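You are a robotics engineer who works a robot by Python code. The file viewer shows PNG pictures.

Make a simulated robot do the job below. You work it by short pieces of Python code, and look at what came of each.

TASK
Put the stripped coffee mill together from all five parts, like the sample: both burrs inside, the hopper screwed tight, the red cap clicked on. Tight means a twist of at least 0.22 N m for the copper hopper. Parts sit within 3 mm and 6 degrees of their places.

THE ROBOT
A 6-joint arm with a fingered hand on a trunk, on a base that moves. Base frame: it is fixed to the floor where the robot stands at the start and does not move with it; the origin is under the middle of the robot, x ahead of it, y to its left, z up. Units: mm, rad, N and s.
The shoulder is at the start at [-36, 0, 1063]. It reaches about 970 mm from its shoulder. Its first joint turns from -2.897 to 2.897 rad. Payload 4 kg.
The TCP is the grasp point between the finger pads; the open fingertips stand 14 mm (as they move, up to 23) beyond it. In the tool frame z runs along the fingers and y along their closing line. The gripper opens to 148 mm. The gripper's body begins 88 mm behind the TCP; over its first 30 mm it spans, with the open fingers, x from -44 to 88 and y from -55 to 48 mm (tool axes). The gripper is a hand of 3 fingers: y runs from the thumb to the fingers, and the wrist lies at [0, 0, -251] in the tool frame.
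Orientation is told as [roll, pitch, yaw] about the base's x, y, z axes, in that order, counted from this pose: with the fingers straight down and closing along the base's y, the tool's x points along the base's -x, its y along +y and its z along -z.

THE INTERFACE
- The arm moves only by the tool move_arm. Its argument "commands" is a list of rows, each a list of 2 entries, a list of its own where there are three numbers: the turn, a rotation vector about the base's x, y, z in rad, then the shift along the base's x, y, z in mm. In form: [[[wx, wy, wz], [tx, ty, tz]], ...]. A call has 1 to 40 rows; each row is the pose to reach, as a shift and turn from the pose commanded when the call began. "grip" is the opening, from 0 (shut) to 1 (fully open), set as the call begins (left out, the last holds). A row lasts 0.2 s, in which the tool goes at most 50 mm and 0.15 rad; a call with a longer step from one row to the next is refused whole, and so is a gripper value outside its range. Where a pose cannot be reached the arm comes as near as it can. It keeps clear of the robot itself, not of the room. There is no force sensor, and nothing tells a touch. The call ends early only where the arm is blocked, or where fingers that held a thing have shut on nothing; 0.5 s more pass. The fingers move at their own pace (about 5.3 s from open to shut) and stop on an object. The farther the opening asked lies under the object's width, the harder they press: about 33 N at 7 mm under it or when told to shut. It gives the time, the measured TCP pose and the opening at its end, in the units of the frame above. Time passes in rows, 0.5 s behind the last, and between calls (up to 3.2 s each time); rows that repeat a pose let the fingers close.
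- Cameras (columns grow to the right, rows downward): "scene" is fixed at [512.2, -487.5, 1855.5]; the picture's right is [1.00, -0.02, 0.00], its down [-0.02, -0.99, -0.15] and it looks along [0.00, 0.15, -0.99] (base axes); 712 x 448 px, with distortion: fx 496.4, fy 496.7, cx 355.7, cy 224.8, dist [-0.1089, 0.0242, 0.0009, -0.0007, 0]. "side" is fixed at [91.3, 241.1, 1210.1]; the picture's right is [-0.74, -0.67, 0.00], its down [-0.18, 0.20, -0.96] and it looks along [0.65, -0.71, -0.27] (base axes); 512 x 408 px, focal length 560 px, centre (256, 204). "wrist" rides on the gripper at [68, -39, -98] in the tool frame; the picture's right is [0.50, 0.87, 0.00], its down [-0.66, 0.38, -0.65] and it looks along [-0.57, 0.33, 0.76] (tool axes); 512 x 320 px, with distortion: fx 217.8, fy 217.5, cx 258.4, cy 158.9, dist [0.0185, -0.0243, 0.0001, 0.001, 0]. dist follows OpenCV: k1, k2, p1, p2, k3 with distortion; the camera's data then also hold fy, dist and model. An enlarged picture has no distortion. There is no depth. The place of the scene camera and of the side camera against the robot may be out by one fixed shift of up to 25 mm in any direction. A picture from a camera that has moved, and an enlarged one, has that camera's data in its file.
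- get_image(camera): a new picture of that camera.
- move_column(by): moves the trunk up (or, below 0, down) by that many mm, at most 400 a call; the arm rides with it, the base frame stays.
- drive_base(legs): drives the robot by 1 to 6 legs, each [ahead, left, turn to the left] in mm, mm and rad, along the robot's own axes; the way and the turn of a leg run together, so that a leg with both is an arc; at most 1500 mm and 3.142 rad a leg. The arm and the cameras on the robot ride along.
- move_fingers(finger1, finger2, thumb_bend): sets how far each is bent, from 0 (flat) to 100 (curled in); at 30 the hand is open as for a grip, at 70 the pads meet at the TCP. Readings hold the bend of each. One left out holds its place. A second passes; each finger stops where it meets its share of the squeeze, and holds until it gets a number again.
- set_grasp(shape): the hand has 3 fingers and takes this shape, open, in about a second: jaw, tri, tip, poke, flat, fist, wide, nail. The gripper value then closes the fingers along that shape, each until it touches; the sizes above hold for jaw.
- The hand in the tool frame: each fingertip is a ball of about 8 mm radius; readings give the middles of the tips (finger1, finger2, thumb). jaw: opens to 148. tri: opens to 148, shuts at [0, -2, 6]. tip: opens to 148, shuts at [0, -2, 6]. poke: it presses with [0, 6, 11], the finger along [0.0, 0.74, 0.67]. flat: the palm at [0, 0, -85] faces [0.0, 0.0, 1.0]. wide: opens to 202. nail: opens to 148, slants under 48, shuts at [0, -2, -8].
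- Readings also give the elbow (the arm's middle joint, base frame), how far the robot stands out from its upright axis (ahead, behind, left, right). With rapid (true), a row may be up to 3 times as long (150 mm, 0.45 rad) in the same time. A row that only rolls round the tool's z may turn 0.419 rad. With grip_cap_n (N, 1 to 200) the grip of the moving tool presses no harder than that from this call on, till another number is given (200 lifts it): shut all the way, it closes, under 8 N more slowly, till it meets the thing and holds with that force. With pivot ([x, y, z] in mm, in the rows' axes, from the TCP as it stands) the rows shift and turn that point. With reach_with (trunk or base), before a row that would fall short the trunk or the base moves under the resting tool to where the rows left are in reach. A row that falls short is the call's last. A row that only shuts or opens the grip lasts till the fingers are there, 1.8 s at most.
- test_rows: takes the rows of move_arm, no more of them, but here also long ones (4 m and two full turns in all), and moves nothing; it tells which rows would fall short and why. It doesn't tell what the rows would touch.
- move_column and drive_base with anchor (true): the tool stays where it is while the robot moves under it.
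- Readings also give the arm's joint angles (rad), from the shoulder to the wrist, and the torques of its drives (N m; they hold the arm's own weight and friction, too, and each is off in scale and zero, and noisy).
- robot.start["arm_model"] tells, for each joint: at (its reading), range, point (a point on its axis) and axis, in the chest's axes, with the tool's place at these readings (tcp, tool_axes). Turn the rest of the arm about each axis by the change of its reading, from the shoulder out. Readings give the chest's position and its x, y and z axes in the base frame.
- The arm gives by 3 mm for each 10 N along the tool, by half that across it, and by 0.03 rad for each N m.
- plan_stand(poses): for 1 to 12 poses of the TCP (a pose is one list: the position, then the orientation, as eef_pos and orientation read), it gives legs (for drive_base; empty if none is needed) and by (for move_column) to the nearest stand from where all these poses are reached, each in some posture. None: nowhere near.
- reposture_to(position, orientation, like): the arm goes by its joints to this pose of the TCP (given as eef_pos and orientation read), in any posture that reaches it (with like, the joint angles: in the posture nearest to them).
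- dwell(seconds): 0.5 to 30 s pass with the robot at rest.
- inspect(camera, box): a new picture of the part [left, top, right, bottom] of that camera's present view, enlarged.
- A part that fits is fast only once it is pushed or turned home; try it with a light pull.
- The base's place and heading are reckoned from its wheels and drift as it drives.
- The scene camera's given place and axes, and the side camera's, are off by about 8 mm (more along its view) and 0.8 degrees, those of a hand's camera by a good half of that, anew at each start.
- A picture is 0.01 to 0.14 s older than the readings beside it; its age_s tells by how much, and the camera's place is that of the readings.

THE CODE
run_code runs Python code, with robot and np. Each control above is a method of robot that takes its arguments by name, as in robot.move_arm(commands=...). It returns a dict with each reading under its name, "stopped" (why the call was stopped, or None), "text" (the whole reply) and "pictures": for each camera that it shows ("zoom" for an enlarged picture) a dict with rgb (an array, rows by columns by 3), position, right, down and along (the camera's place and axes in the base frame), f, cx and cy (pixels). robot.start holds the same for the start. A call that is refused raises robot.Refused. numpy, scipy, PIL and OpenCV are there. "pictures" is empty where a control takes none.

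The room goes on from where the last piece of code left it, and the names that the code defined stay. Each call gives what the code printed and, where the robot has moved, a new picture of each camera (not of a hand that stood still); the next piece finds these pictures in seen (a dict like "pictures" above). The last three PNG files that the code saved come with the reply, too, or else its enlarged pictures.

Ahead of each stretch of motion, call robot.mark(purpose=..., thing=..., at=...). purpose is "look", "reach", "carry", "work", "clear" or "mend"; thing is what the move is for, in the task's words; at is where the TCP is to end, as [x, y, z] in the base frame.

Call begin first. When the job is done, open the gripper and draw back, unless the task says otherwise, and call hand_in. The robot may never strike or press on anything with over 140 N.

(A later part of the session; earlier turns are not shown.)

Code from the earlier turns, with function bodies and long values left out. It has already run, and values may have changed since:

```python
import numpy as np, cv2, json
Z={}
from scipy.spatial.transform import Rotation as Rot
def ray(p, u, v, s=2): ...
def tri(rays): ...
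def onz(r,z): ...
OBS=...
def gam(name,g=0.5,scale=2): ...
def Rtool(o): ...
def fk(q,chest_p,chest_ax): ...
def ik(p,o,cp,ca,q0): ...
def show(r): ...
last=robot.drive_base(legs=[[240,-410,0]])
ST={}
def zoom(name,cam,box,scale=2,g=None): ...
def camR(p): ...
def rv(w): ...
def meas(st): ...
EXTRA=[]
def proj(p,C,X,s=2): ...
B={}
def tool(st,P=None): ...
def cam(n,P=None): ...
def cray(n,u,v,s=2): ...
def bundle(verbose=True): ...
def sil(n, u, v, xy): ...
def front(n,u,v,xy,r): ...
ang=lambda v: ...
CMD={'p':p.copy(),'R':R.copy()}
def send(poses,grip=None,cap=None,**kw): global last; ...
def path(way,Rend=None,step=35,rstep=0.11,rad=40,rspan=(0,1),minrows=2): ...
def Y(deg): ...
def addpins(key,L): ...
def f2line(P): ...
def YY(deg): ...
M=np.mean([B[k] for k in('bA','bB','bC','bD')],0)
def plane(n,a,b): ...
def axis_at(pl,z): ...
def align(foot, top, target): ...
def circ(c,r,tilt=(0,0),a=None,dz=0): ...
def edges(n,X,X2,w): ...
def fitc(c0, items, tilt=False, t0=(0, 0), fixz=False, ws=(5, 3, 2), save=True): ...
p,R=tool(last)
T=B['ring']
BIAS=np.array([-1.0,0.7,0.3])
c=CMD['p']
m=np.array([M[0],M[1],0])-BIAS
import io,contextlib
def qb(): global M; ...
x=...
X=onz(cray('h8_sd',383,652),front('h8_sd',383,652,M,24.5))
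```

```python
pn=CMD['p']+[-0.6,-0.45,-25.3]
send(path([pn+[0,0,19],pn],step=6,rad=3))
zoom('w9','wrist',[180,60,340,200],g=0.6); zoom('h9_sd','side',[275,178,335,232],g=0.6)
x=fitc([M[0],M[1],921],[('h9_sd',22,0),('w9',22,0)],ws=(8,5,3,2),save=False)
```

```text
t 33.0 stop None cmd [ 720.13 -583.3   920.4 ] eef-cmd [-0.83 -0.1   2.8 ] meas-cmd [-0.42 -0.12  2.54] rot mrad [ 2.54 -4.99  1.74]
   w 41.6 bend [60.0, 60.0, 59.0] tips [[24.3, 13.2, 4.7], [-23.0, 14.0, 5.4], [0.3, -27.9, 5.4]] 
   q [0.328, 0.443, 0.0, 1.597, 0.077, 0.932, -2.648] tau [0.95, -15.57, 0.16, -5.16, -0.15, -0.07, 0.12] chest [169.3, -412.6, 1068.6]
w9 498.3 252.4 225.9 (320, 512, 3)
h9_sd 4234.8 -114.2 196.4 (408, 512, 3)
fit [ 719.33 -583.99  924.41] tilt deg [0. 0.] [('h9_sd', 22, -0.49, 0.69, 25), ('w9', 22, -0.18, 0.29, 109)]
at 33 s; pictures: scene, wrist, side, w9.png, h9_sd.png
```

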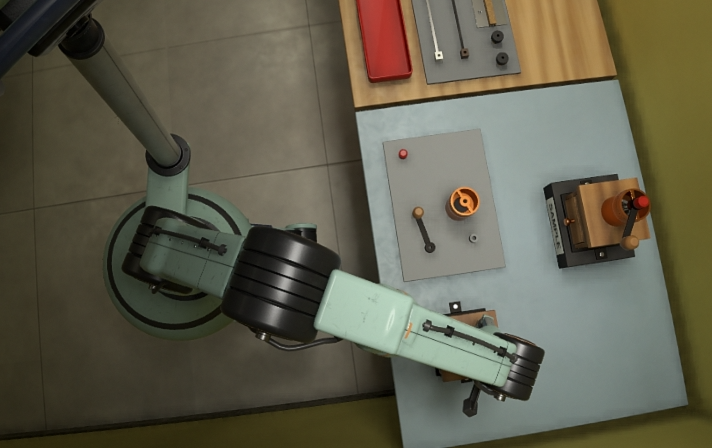

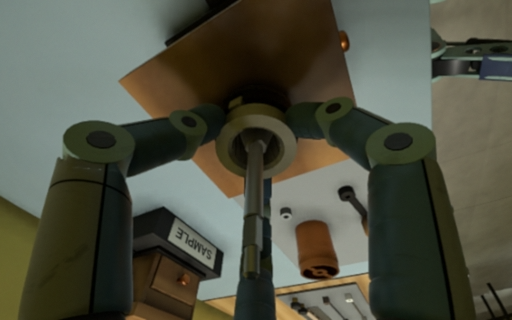

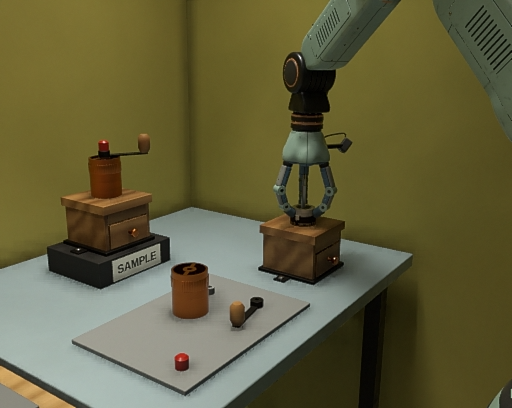

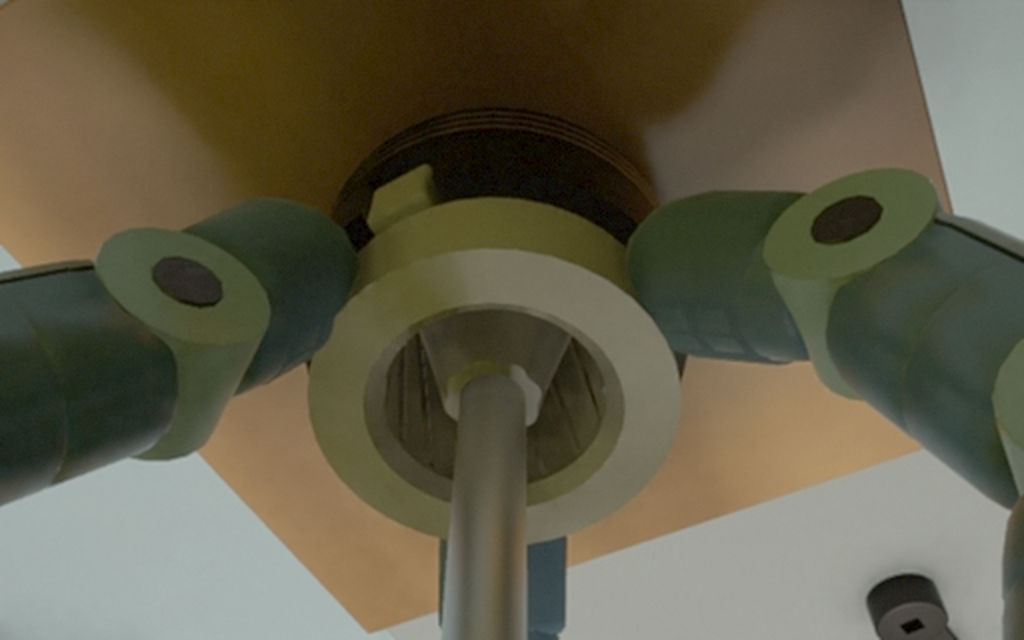

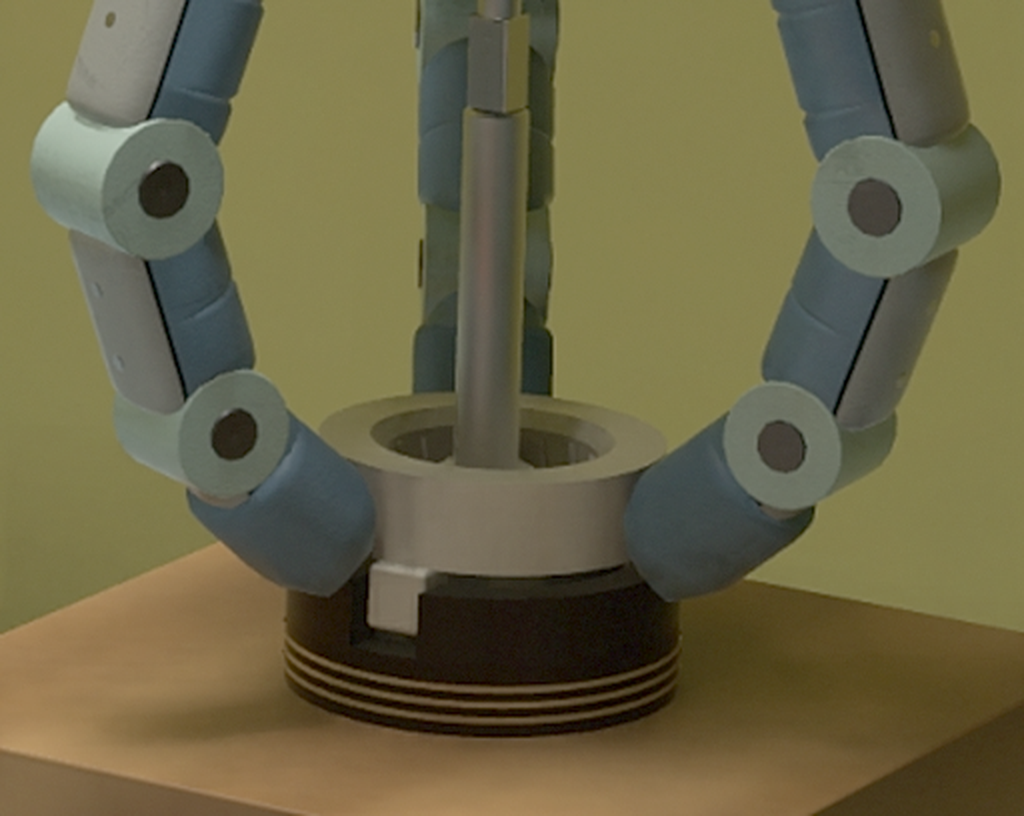

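```python
c=CMD['p'].copy()
robot.mark(purpose='clear',thing='ring burr',at=[c[0],c[1],1030])
send([(c+[0.4,0.6,2],CMD['R']),(c+[0.4,0.6,3],CMD['R'])],grip=76/148)
zoom('w10','wrist',[180,60,340,200],g=0.6); zoom('h10_sd','side',[275,178,335,232],g=0.6)
x=fitc([M[0],M[1],921],[('h10_sd',22,0),('w10',22,0)],ws=(8,5,3,2),save=False)
```

```text
t 33.9 stop None cmd [ 720.53 -582.7   923.4 ] eef-cmd [-0.63 -0.4  -0.3 ] meas-cmd [-0.91 -0.08 -0.37] rot mrad [ 2.08 -3.33  1.49]
   w 68.5 bend [52.0, 52.0, 51.0] tips [[35.8, 20.6, 6.7], [-35.4, 21.5, 5.5], [-0.5, -43.5, 5.1]] 
   q [0.326, 0.442, 0.0, 1.595, 0.073, 0.935, -2.646] tau [0.85, -19.63, 0.12, -6.67, -0.07, 0.04, 0.2] chest [169.5, -412.7, 1068.6]
w10 498.3 252.4 225.9 (320, 512, 3)
h10_sd 4234.8 -114.2 196.4 (408, 512, 3)
fit [ 720.19 -582.88  920.87] tilt deg [0. 0.] [('h10_sd', 22, 0.0, 0.1, 107), ('w10', 22, 0.2, 0.2, 111)]
at 34 s; pictures: scene, wrist, side, w10.png, h10_sd.png
```

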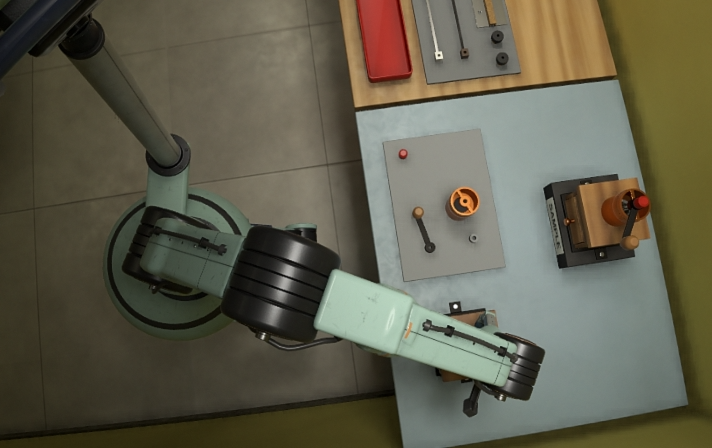

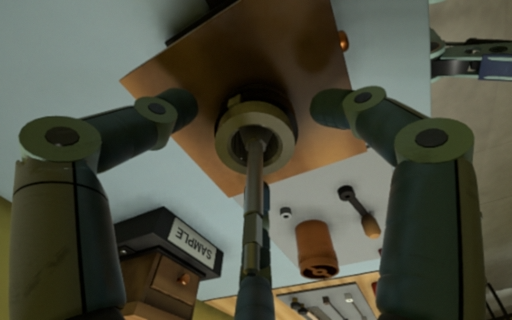

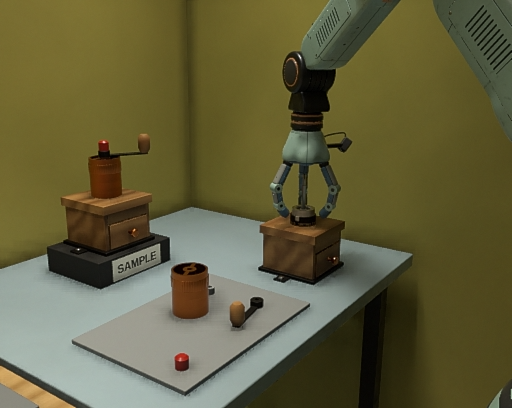

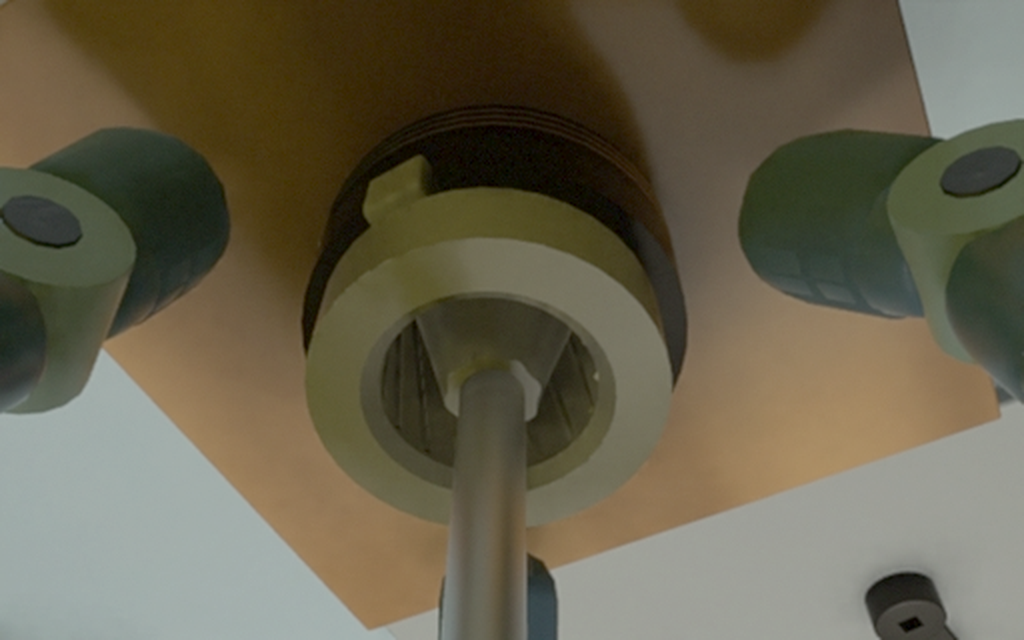

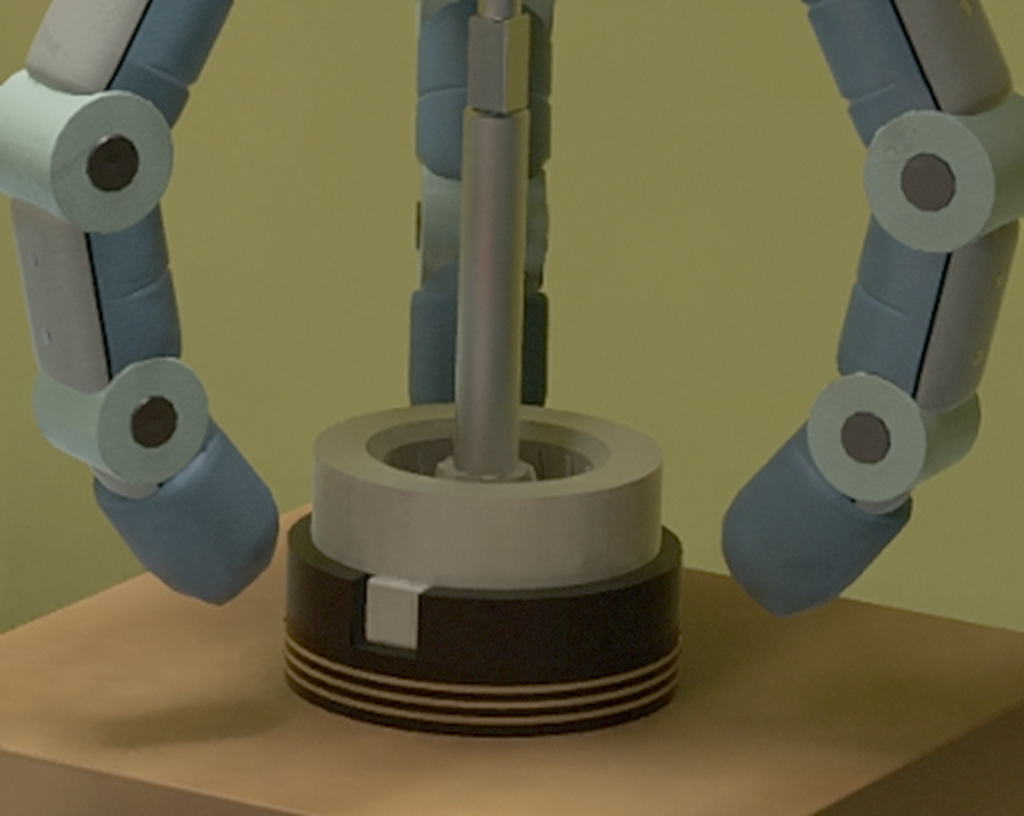

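```python
OBS['bA']+=[('w10',1001,417)];OBS['bB']+=[('w10',368,631)];OBS['hub']+=[('w10',910,623.5)]
qb()
BIAS=np.array([-0.8,0.5,0.3]); RB=np.array([0,0,0])/1000
T=B['hop']; t=np.array([T[0],T[1],0])-BIAS; c=CMD['p'].copy(); print(T)
robot.mark(purpose='reach',thing='copper hopper',at=[T[0],T[1],866])
send(path([[c[0],c[1],1055],t+[0,0,1000],t+[0,0,866]],YY(54),rad=[45,95],rspan=(.15,.8),step=36),grip=78/148)
zoom('w11','wrist',[160,70,360,250],g=0.7); zoom('h11_sd','side',[150,235,230,325],g=0.7)
x=fitc(T,[('w11',29,0),('w11',4.5,0),('h11_sd',29,0)],ws=(8,5,3,2),save=False)
```

```text
cost 27.608081830120483 149
  res cap w0 [-3.15  1.39]
mill [ 719.81 -582.17  890.6 ]
tool [ 719.52 -582.58  922.82] [-1.01  0.13 -0.58] [ 2.05 -3.32  1.77]
[ 723.32 -298.27  877.92]
t 38.4 stop None cmd [ 724.12 -298.77  865.7 ] eef-cmd [-0.02 -0.13  0.8 ] meas-cmd [0.41 0.14 0.04] rot mrad [ 1.3   2.27 -2.28]
   w 77.5 bend [49.0, 49.0, 49.0] tips [[41.6, 23.9, 5.2], [-39.9, 23.4, 6.1], [-0.2, -47.0, 5.9]] 
   q [-0.227, 0.504, 0.0, 1.67, -0.051, 0.799, -2.26] tau [-0.64, -20.01, 0.23, -5.82, -0.03, 0.03, 0.17] chest [169.6, -412.7, 1068.6]
w11 387.5 253.3 158.0 (320, 512, 3)
h11_sd 2540.9 555.2 -140.5 (408, 512, 3)
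fit [ 723.69 -298.6   877.56] tilt deg [0. 0.] [('w11', 29, 0.9, 0.9, 118), ('w11', 4.5, -0.2, 0.2, 120), ('h11_sd', 29, -0.1, 0.19, 117)]
at 38 s; pictures: scene, wrist, side, w11.png, h11_sd.png
```

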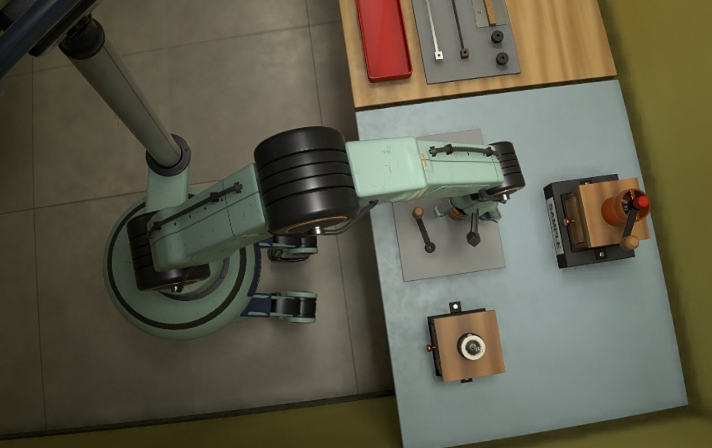

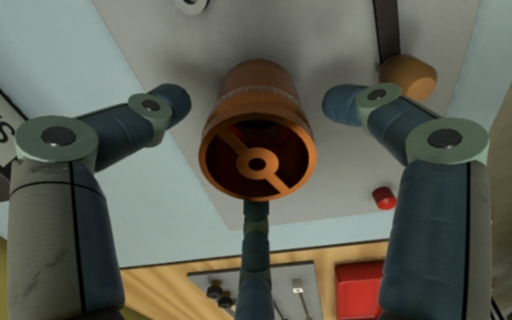

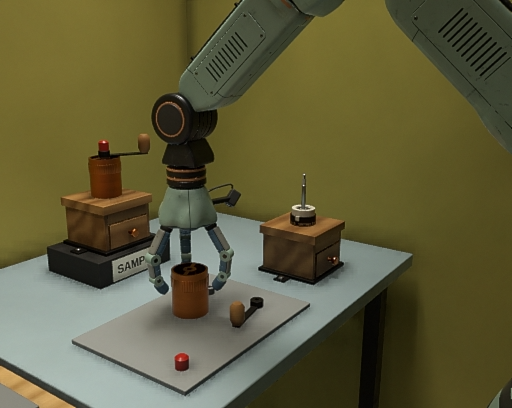

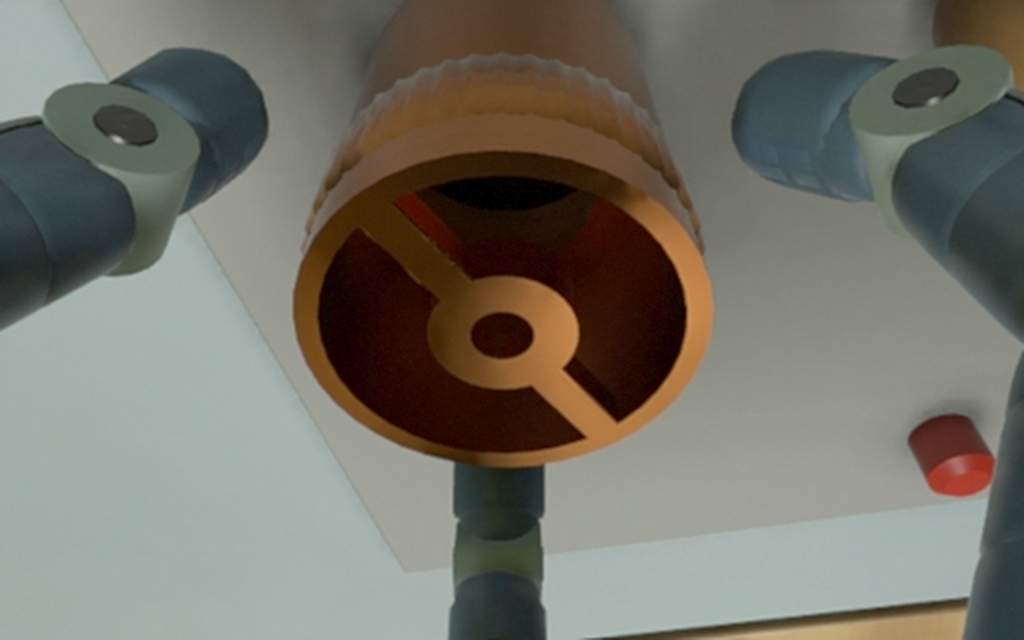

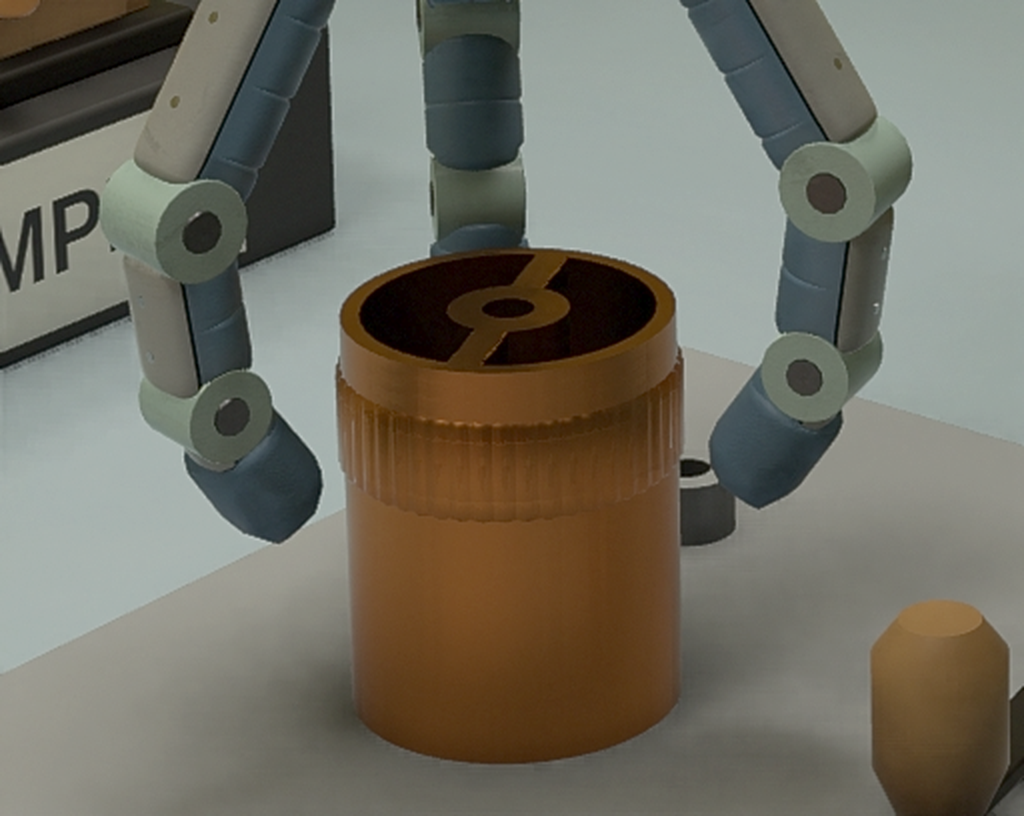

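```python
zoom('m11_sc','scene',[456,330,492,362],g=0.6);zoom('m11_sd','side',[275,170,335,232],g=0.7)
send([(CMD['p']+[-0.7,0,0],CMD['R'])]*3,grip=0,cap=14)
assert 54<last['width']<62
robot.mark(purpose='carry',thing='copper hopper',at=[M[0],M[1],956])
c=CMD['p'].copy(); m=np.array([M[0],M[1],0])-BIAS
send(path([[c[0],c[1],1085],m+[0,0,1092],m+[0,0,990]],rad=[130,40],step=30))
zoom('w12','wrist',[130,30,380,250],g=0.7); zoom('w12b','wrist',[195,105,325,210],g=0.6); zoom('h12_sd','side',[270,155,340,232],g=0.7)
```

```text
m11_sc 6714.3 -1266.1 -1435.0 (449, 712, 3)
m11_sd 3688.4 -66.5 223.7 (408, 512, 3)
t 40.3 stop None cmd [ 723.42 -298.77  865.7 ] eef-cmd [-0.32  1.97 -0.1 ] meas-cmd [-0.26  0.59 -0.53] rot mrad [ 2.83  1.48 -1.68]
   w 54.0 bend [56.0, 56.0, 55.0] tips [[29.1, 15.6, 5.5], [-29.2, 15.6, 5.9], [-0.6, -33.7, 5.3]] 
   q [-0.229, 0.501, 0.0, 1.679, -0.051, 0.792, -2.258] tau [-0.73, -20.07, 0.23, -6.4, -0.03, 0.06, 0.2] chest [169.6, -412.7, 1068.6]
Traceback (most recent call last):
  File "code32", line 4, in <module>
    assert 54<last['width']<62
           ^^^^^^^^^^^^^^^^^^^
AssertionError
at 40 s; pictures: scene, wrist, side, m11_sc.png, m11_sd.png
```

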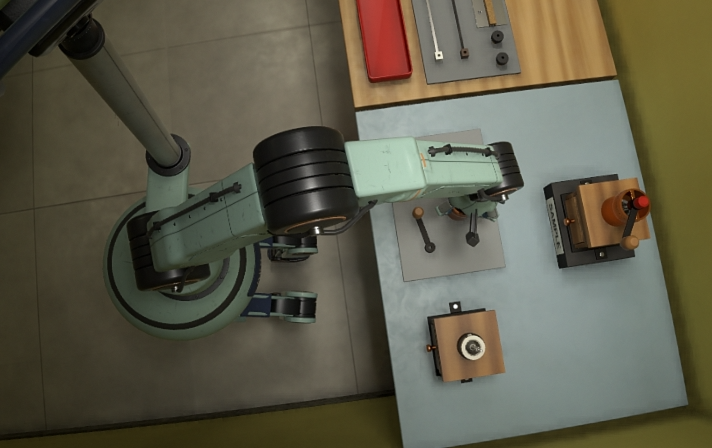

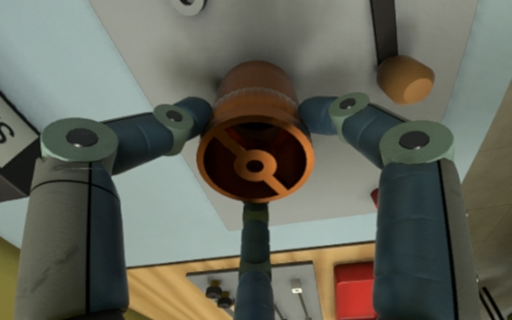

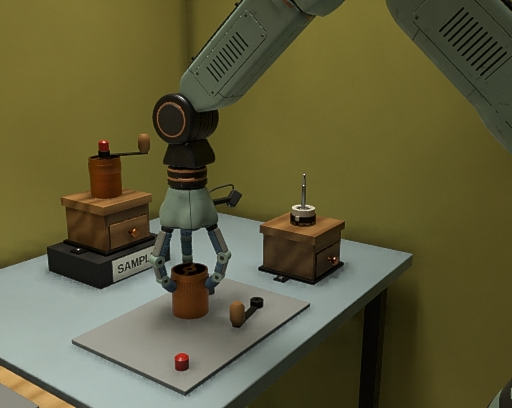

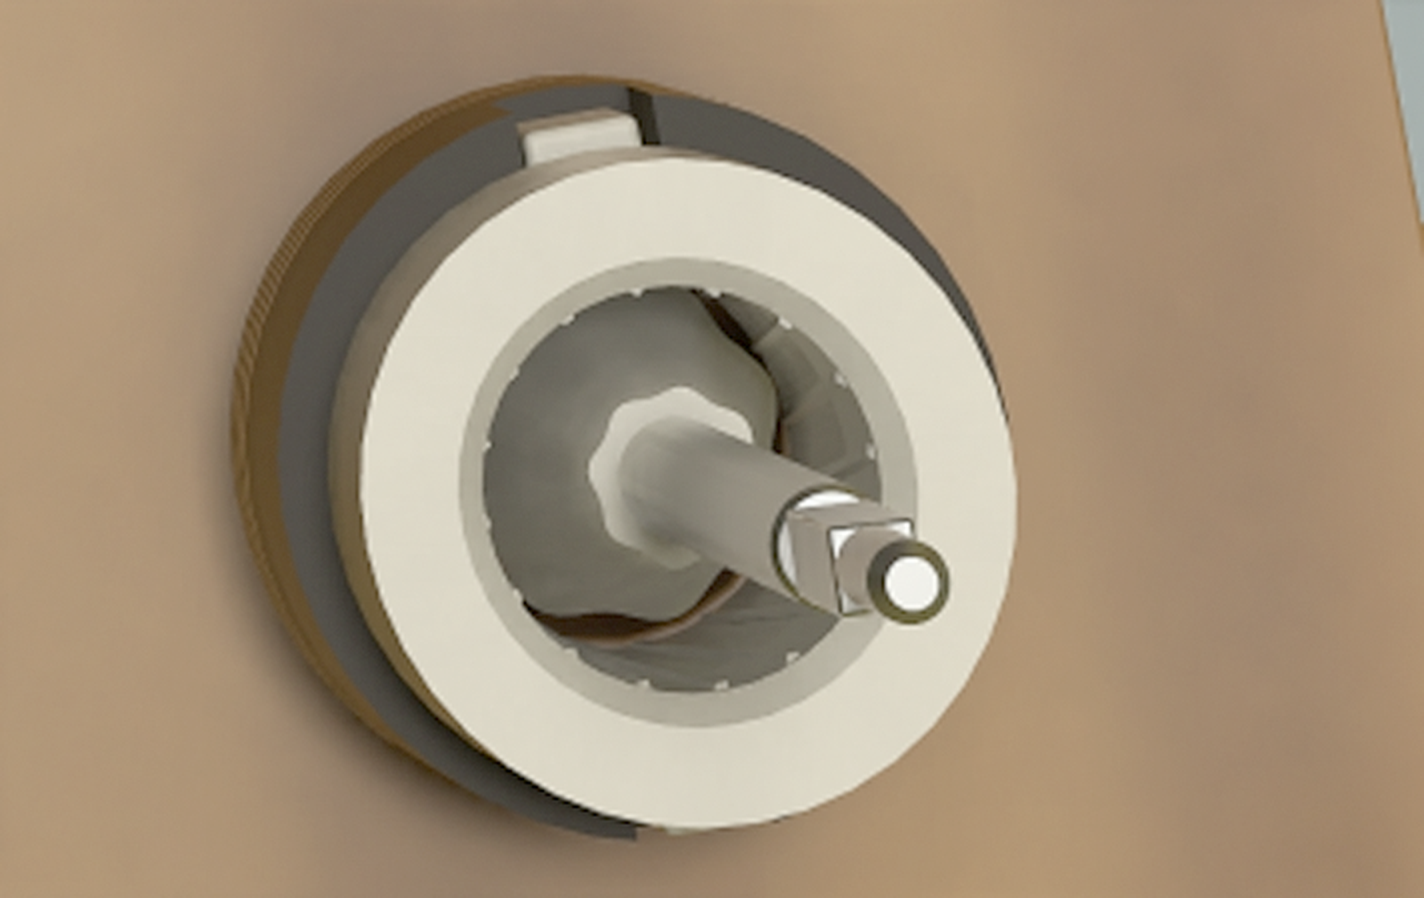

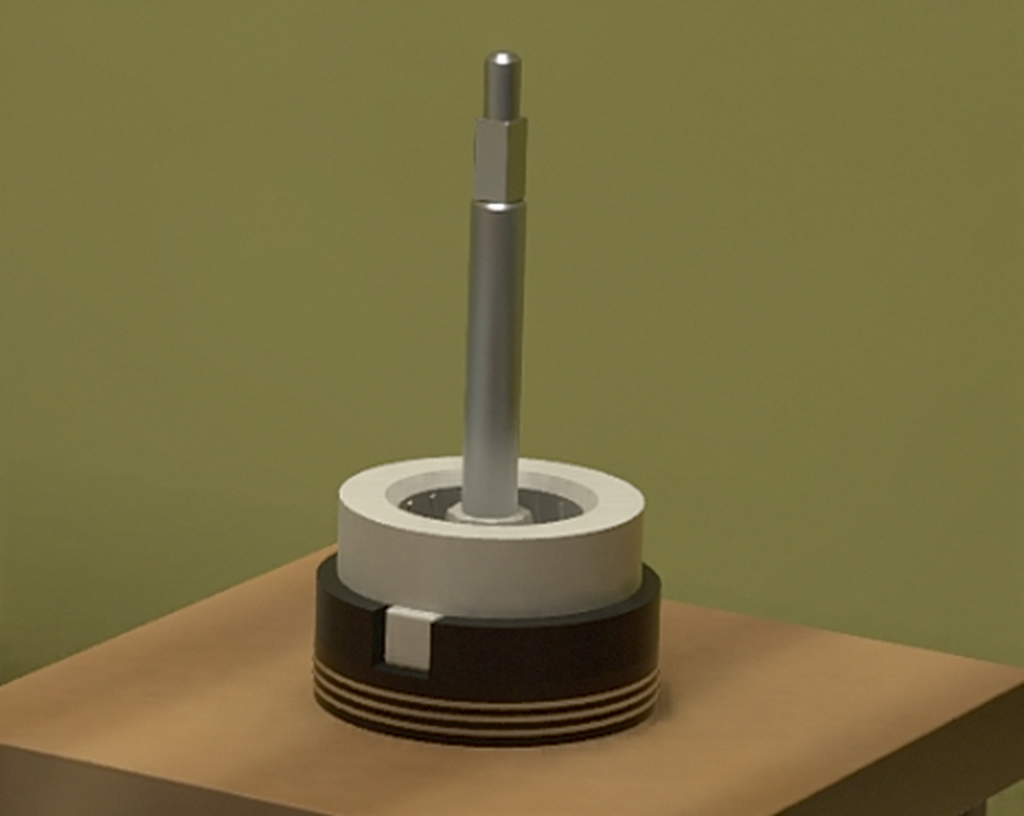

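```python
robot.mark(purpose='carry',thing='copper hopper',at=[M[0],M[1],956])
c=CMD['p'].copy(); m=np.array([M[0],M[1],0])-BIAS
send(path([[c[0],c[1],1085],m+[0,0,1092],m+[0,0,990]],rad=[130,40],step=30))
zoom('w12','wrist',[130,30,380,250],g=0.7); zoom('w12b','wrist',[195,105,325,210],g=0.6); zoom('h12_sd','side',[270,155,340,232],g=0.7);
```

```text
t 46.0 stop None cmd [ 720.61 -582.67  989.7 ] eef-cmd [-0.81 -0.23 -0.2 ] meas-cmd [-0.34 -0.35 -0.08] rot mrad [ 2.3   0.47 -1.66]
   w 53.8 bend [56.0, 56.0, 55.0] tips [[29.2, 17.5, 4.8], [-29.8, 17.2, 5.8], [0.2, -33.0, 5.5]] 
   q [0.333, 0.37, 0.0, 1.511, 0.066, 1.098, -2.878] tau [0.72, -18.89, 0.43, -7.36, -0.06, -0.04, 0.17] chest [169.6, -412.7, 1068.6]
w12 316.6 261.3 187.6 (320, 512, 3)
w12b 663.8 251.3 164.1 (320, 512, 3)
h12_sd 2969.8 -3.6 259.6 (408, 512, 3)
at 46 s; pictures: scene, wrist, side, w12.png, w12b.png, h12_sd.png
```

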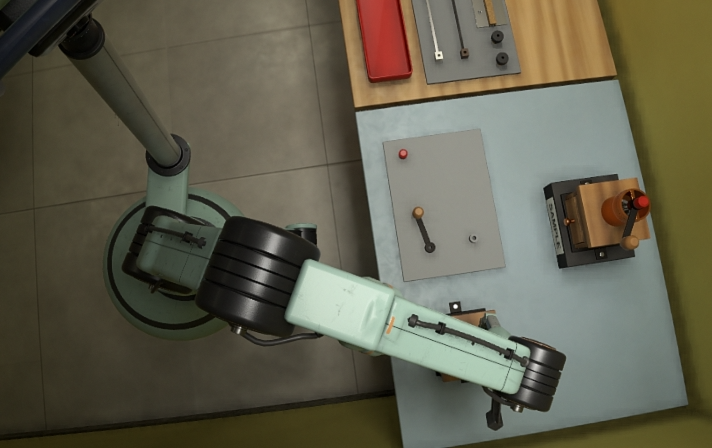

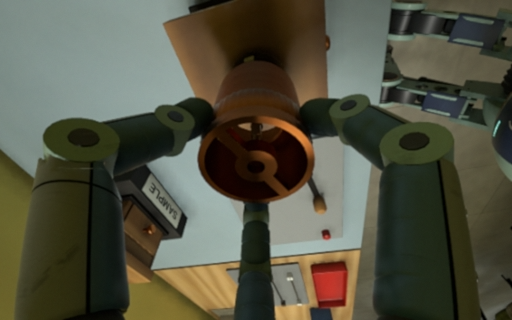

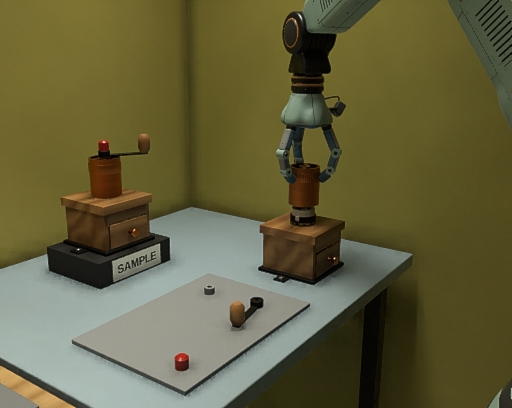

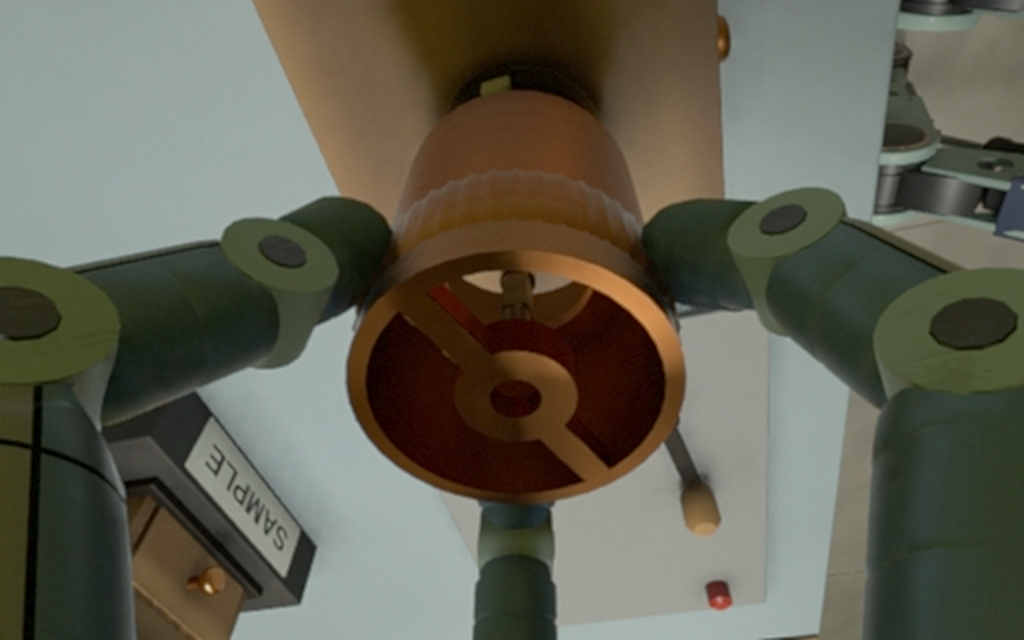

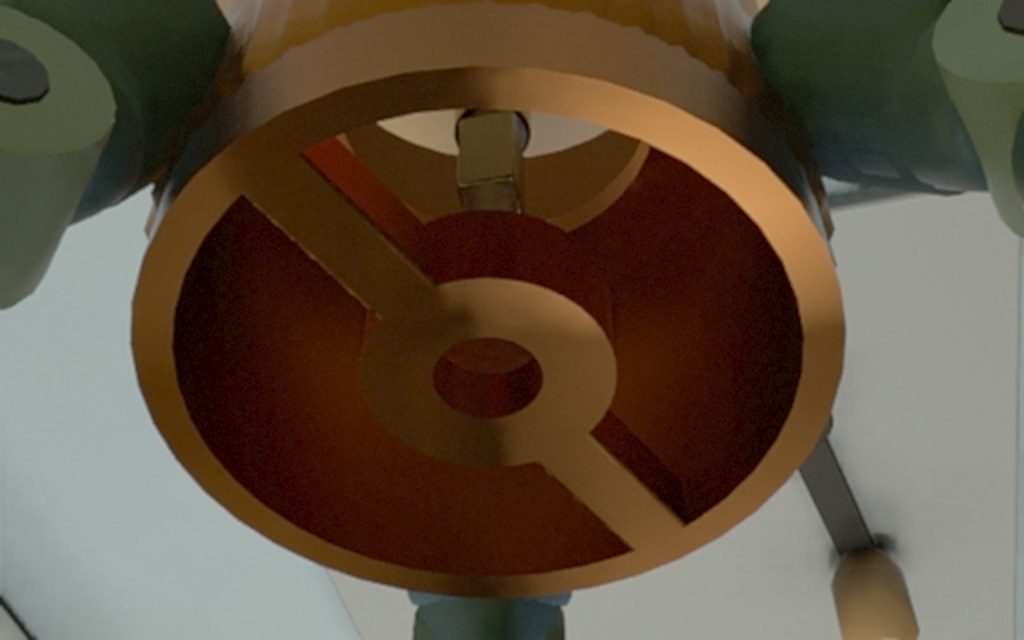

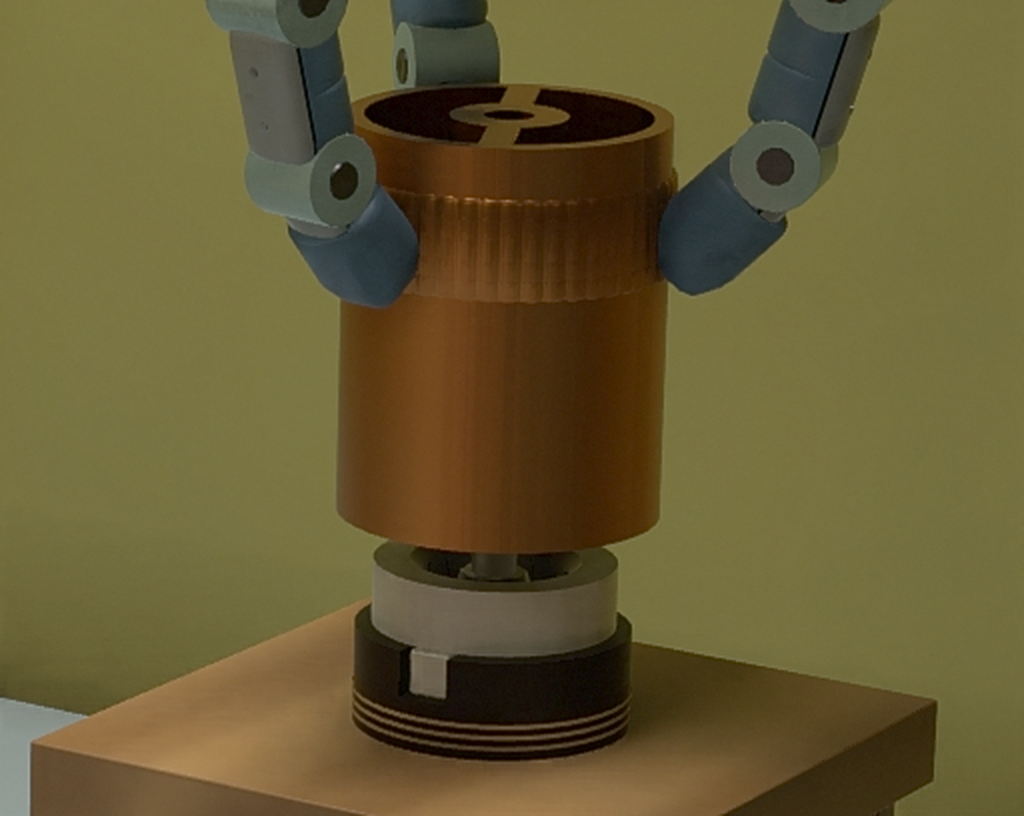

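```python
OBS['knob']+=[('w12',703,526)];OBS['cap']+=[('w12',721,604)]
def addline(n,pts,X1,X2,sig=1.5):
    # image points that lie on the line through two landmarks
    def f(P):
        a,b=[proj(Z[n],cam(n,P),X(P)) for X in (X1,X2)];d=(b-a)/np.linalg.norm(b-a)
        return [((q[0]-a[0])*d[1]-(q[1]-a[1])*d[0])/sig for q in pts]
    EXTRA.append(({('s',ST[n]['clock']):np.zeros(6)},f))
LM=lambda k:(lambda P:P[k])
MM=lambda P:np.mean([P[k] for k in('bA','bB','bC','bD')],0)
addline('w12',[(253,2),(338,190)],LM('bC'),LM('bB'));addline('w12',[(716.5,5),(724,190)],LM('bD'),LM('bA'))
addline('w12b',[(493,132)],MM,LM('stip'))
qb()
x=fitc([M[0],M[1],1003],[('w12b',28.8,0),('w12b',25.5,0),('w12b',4.5,0),('h12_sd',28.8,0,(90,360)),('h12_sd',28.8,-71.5,(50,205)),('w12',28.8,-71.5,(215,315))],tilt=True,ws=(8,5,3,2))
print(x[:3]+rv([x[3],x[4],0])@[0,0,-72], B['stip'])
```

```text
cost 30.618909622250253 158
  res cap w0 [-3.21  1.28]
mill [ 719.84 -582.19  890.59]
tool [ 720.13 -582.76  989.85] [-0.49 -0.09  0.15] [ 3.3   1.04 -1.61]
fit [ 719.82 -582.73 1003.45] tilt deg [-0.06  0.11] [('w12b', 28.8, 0.08, 0.2, 117), ('w12b', 25.5, -0.06, 0.19, 110), ('w12b', 4.5, 0.02, 0.11, 120), ('h12_sd', 28.8, 0.42, 0.71, 39), ('h12_sd', 28.8, 1.0, 1.19, 6), ('w12', 28.8, 0.37, 0.38, 33)]
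[ 719.69 -582.81  931.45] [ 719.96 -582.05  986.76]
at 46 s; pictures: w12_fit.png, w12b_fit.png, h12_sd_fit.png
```

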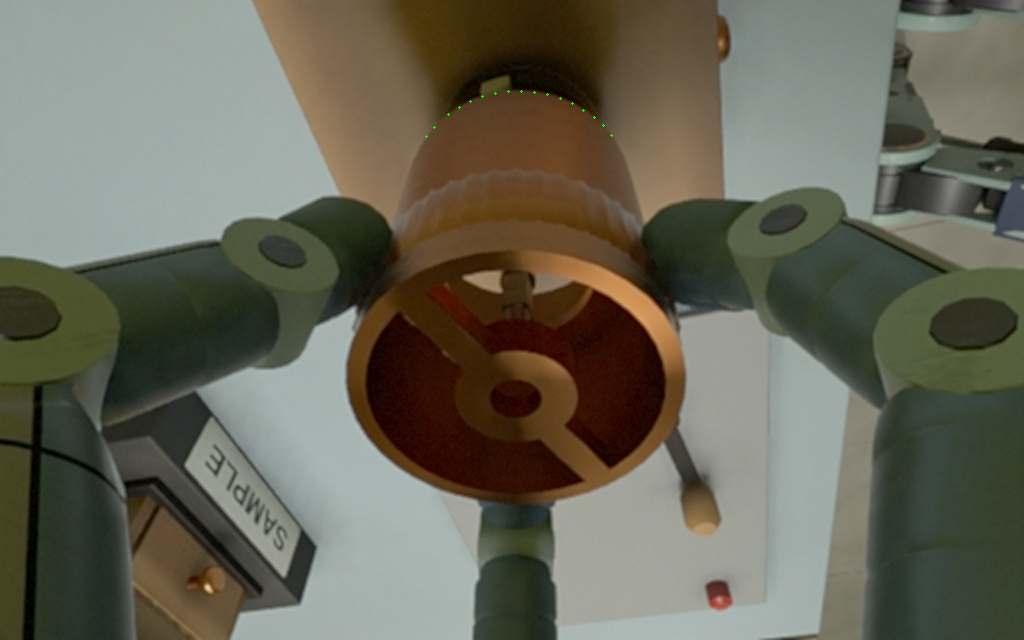

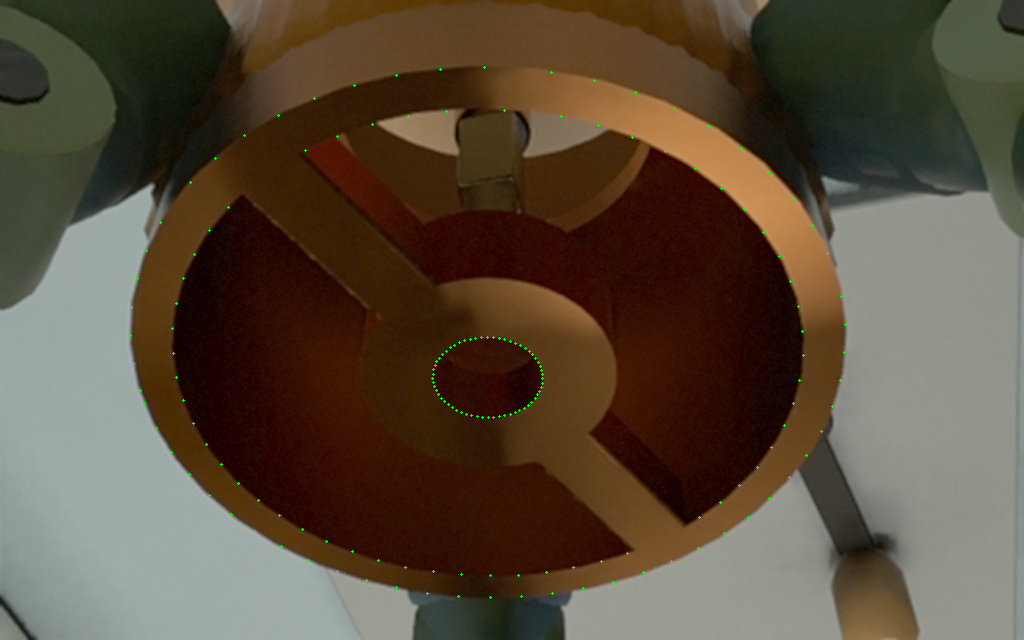

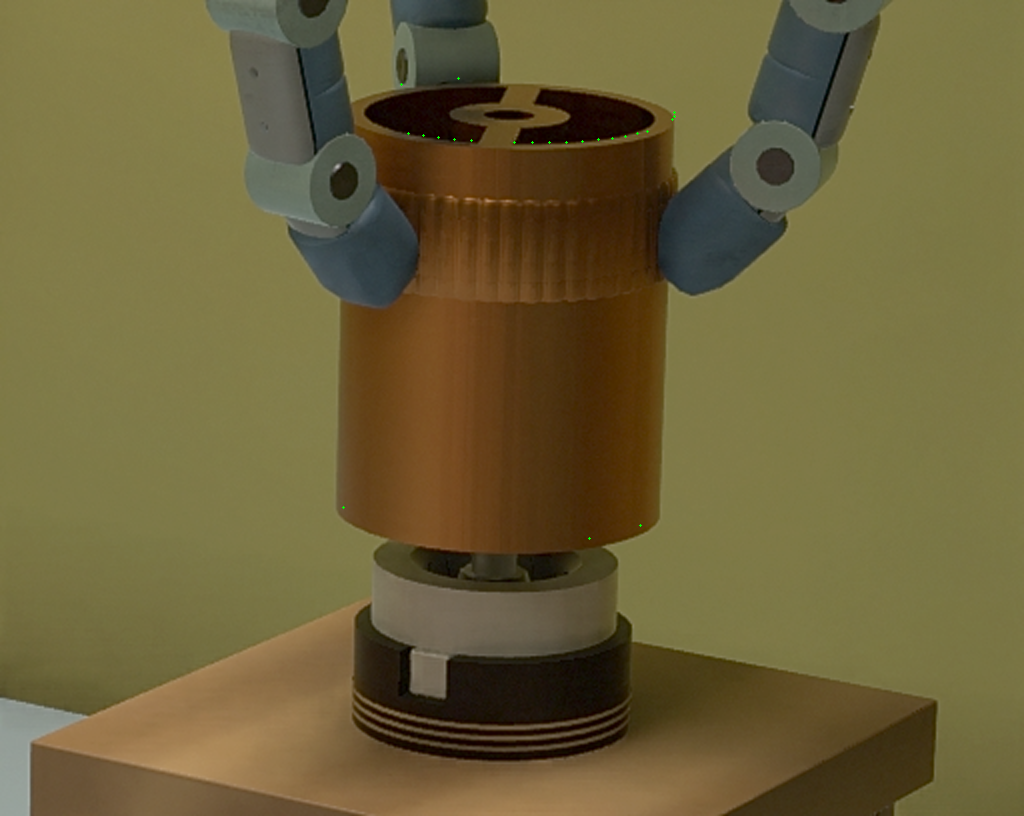

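```python
X,e=tri([cray('h12_sd',509,115),cray('w12b',*proj(Z['w12b'],cam('w12b'),x[:3]))]);print(X,e)
x=fitc(X,[('w12b',29,0),('w12b',4.5,0),('h12_sd',29,0,(90,360)),('h12_sd',29,-72,(50,205)),('w12',29,-72,(215,315))],tilt=True,ws=(3,2,2),save=False)
print(x[:3]+rv([x[3],x[4],0])@[0,0,-72]); p,R=tool(last); print('in tool',R.T@(x[:3]-p))
print(sil('h12_sd',336,505,M),sil('h12_sd',660,515,M),sil('h12_sd',674,122,M))
T=B['scap'];print('sample',[front('samp_sd',*uv,T,r) for uv,r in(((328,264),9.5),((332,340),11),((336,360),29),((360,797),29))],T)
print('sample box top',tri([cray('samp_sd',875,747),cray('samp_sc',258,800)]))
```

```text
[ 719.84 -582.08 1002.65] [0.1 0.1]
fit [ 719.89 -582.13 1002.78] tilt deg [0.12 0.1 ] [('w12b', 29, 0.1, 0.2, 117), ('w12b', 4.5, 0.2, 0.2, 120), ('h12_sd', 29, -0.31, 0.89, 65), ('h12_sd', 29, 1.2, 1.2, 51), ('w12', 29, 0.9, 0.9, 33)]
[ 719.76 -581.98  930.78]
in tool [ -0.4    0.6  -12.93]
[ 28.78 930.5 ] [ 29.25 930.55] [  28.99 1002.26]
sample [np.float64(1027.6143466960605), np.float64(1015.302506215299), np.float64(1015.3319958035273), np.float64(942.5898982370059)] [1000.4  -333.15 1046.01]
sample box top (array([ 948.63, -400.19,  940.79]), array([0.02, 0.02]))
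at 46 s; pictures: none, as the robot has not moved
```

```python
send(path([CMD['p']+[0,0,-34]],step=6))
def hopchk(k,z0):
    zoom(f'w{k}','wrist',[180,90,340,215],g=0.6); zoom(f'h{k}_sd','side',[270,160,340,232],g=0.7)
hopchk(13,969)
```

```text
t 47.9 stop None cmd [ 720.61 -582.67  955.7 ] eef-cmd [0.49 1.07 2.4 ] meas-cmd [0.57 0.66 1.38] rot mrad [ 2.36 -0.35 -1.98]
   w 53.5 bend [56.0, 56.0, 55.0] tips [[29.0, 17.2, 5.2], [-28.8, 17.2, 5.0], [0.3, -34.1, 4.5]] 
   q [0.328, 0.405, 0.0, 1.555, 0.068, 1.019, -2.878] tau [-0.88, -16.79, 0.2, -5.62, 0.43, 0.24, 0.21] chest [169.5, -412.9, 1068.6]
w13 557.8 252.0 176.3 (320, 512, 3)
h13_sd 3176.1 -21.7 249.3 (408, 512, 3)
at 48 s; pictures: scene, wrist, side, w13.png, h13_sd.png
```

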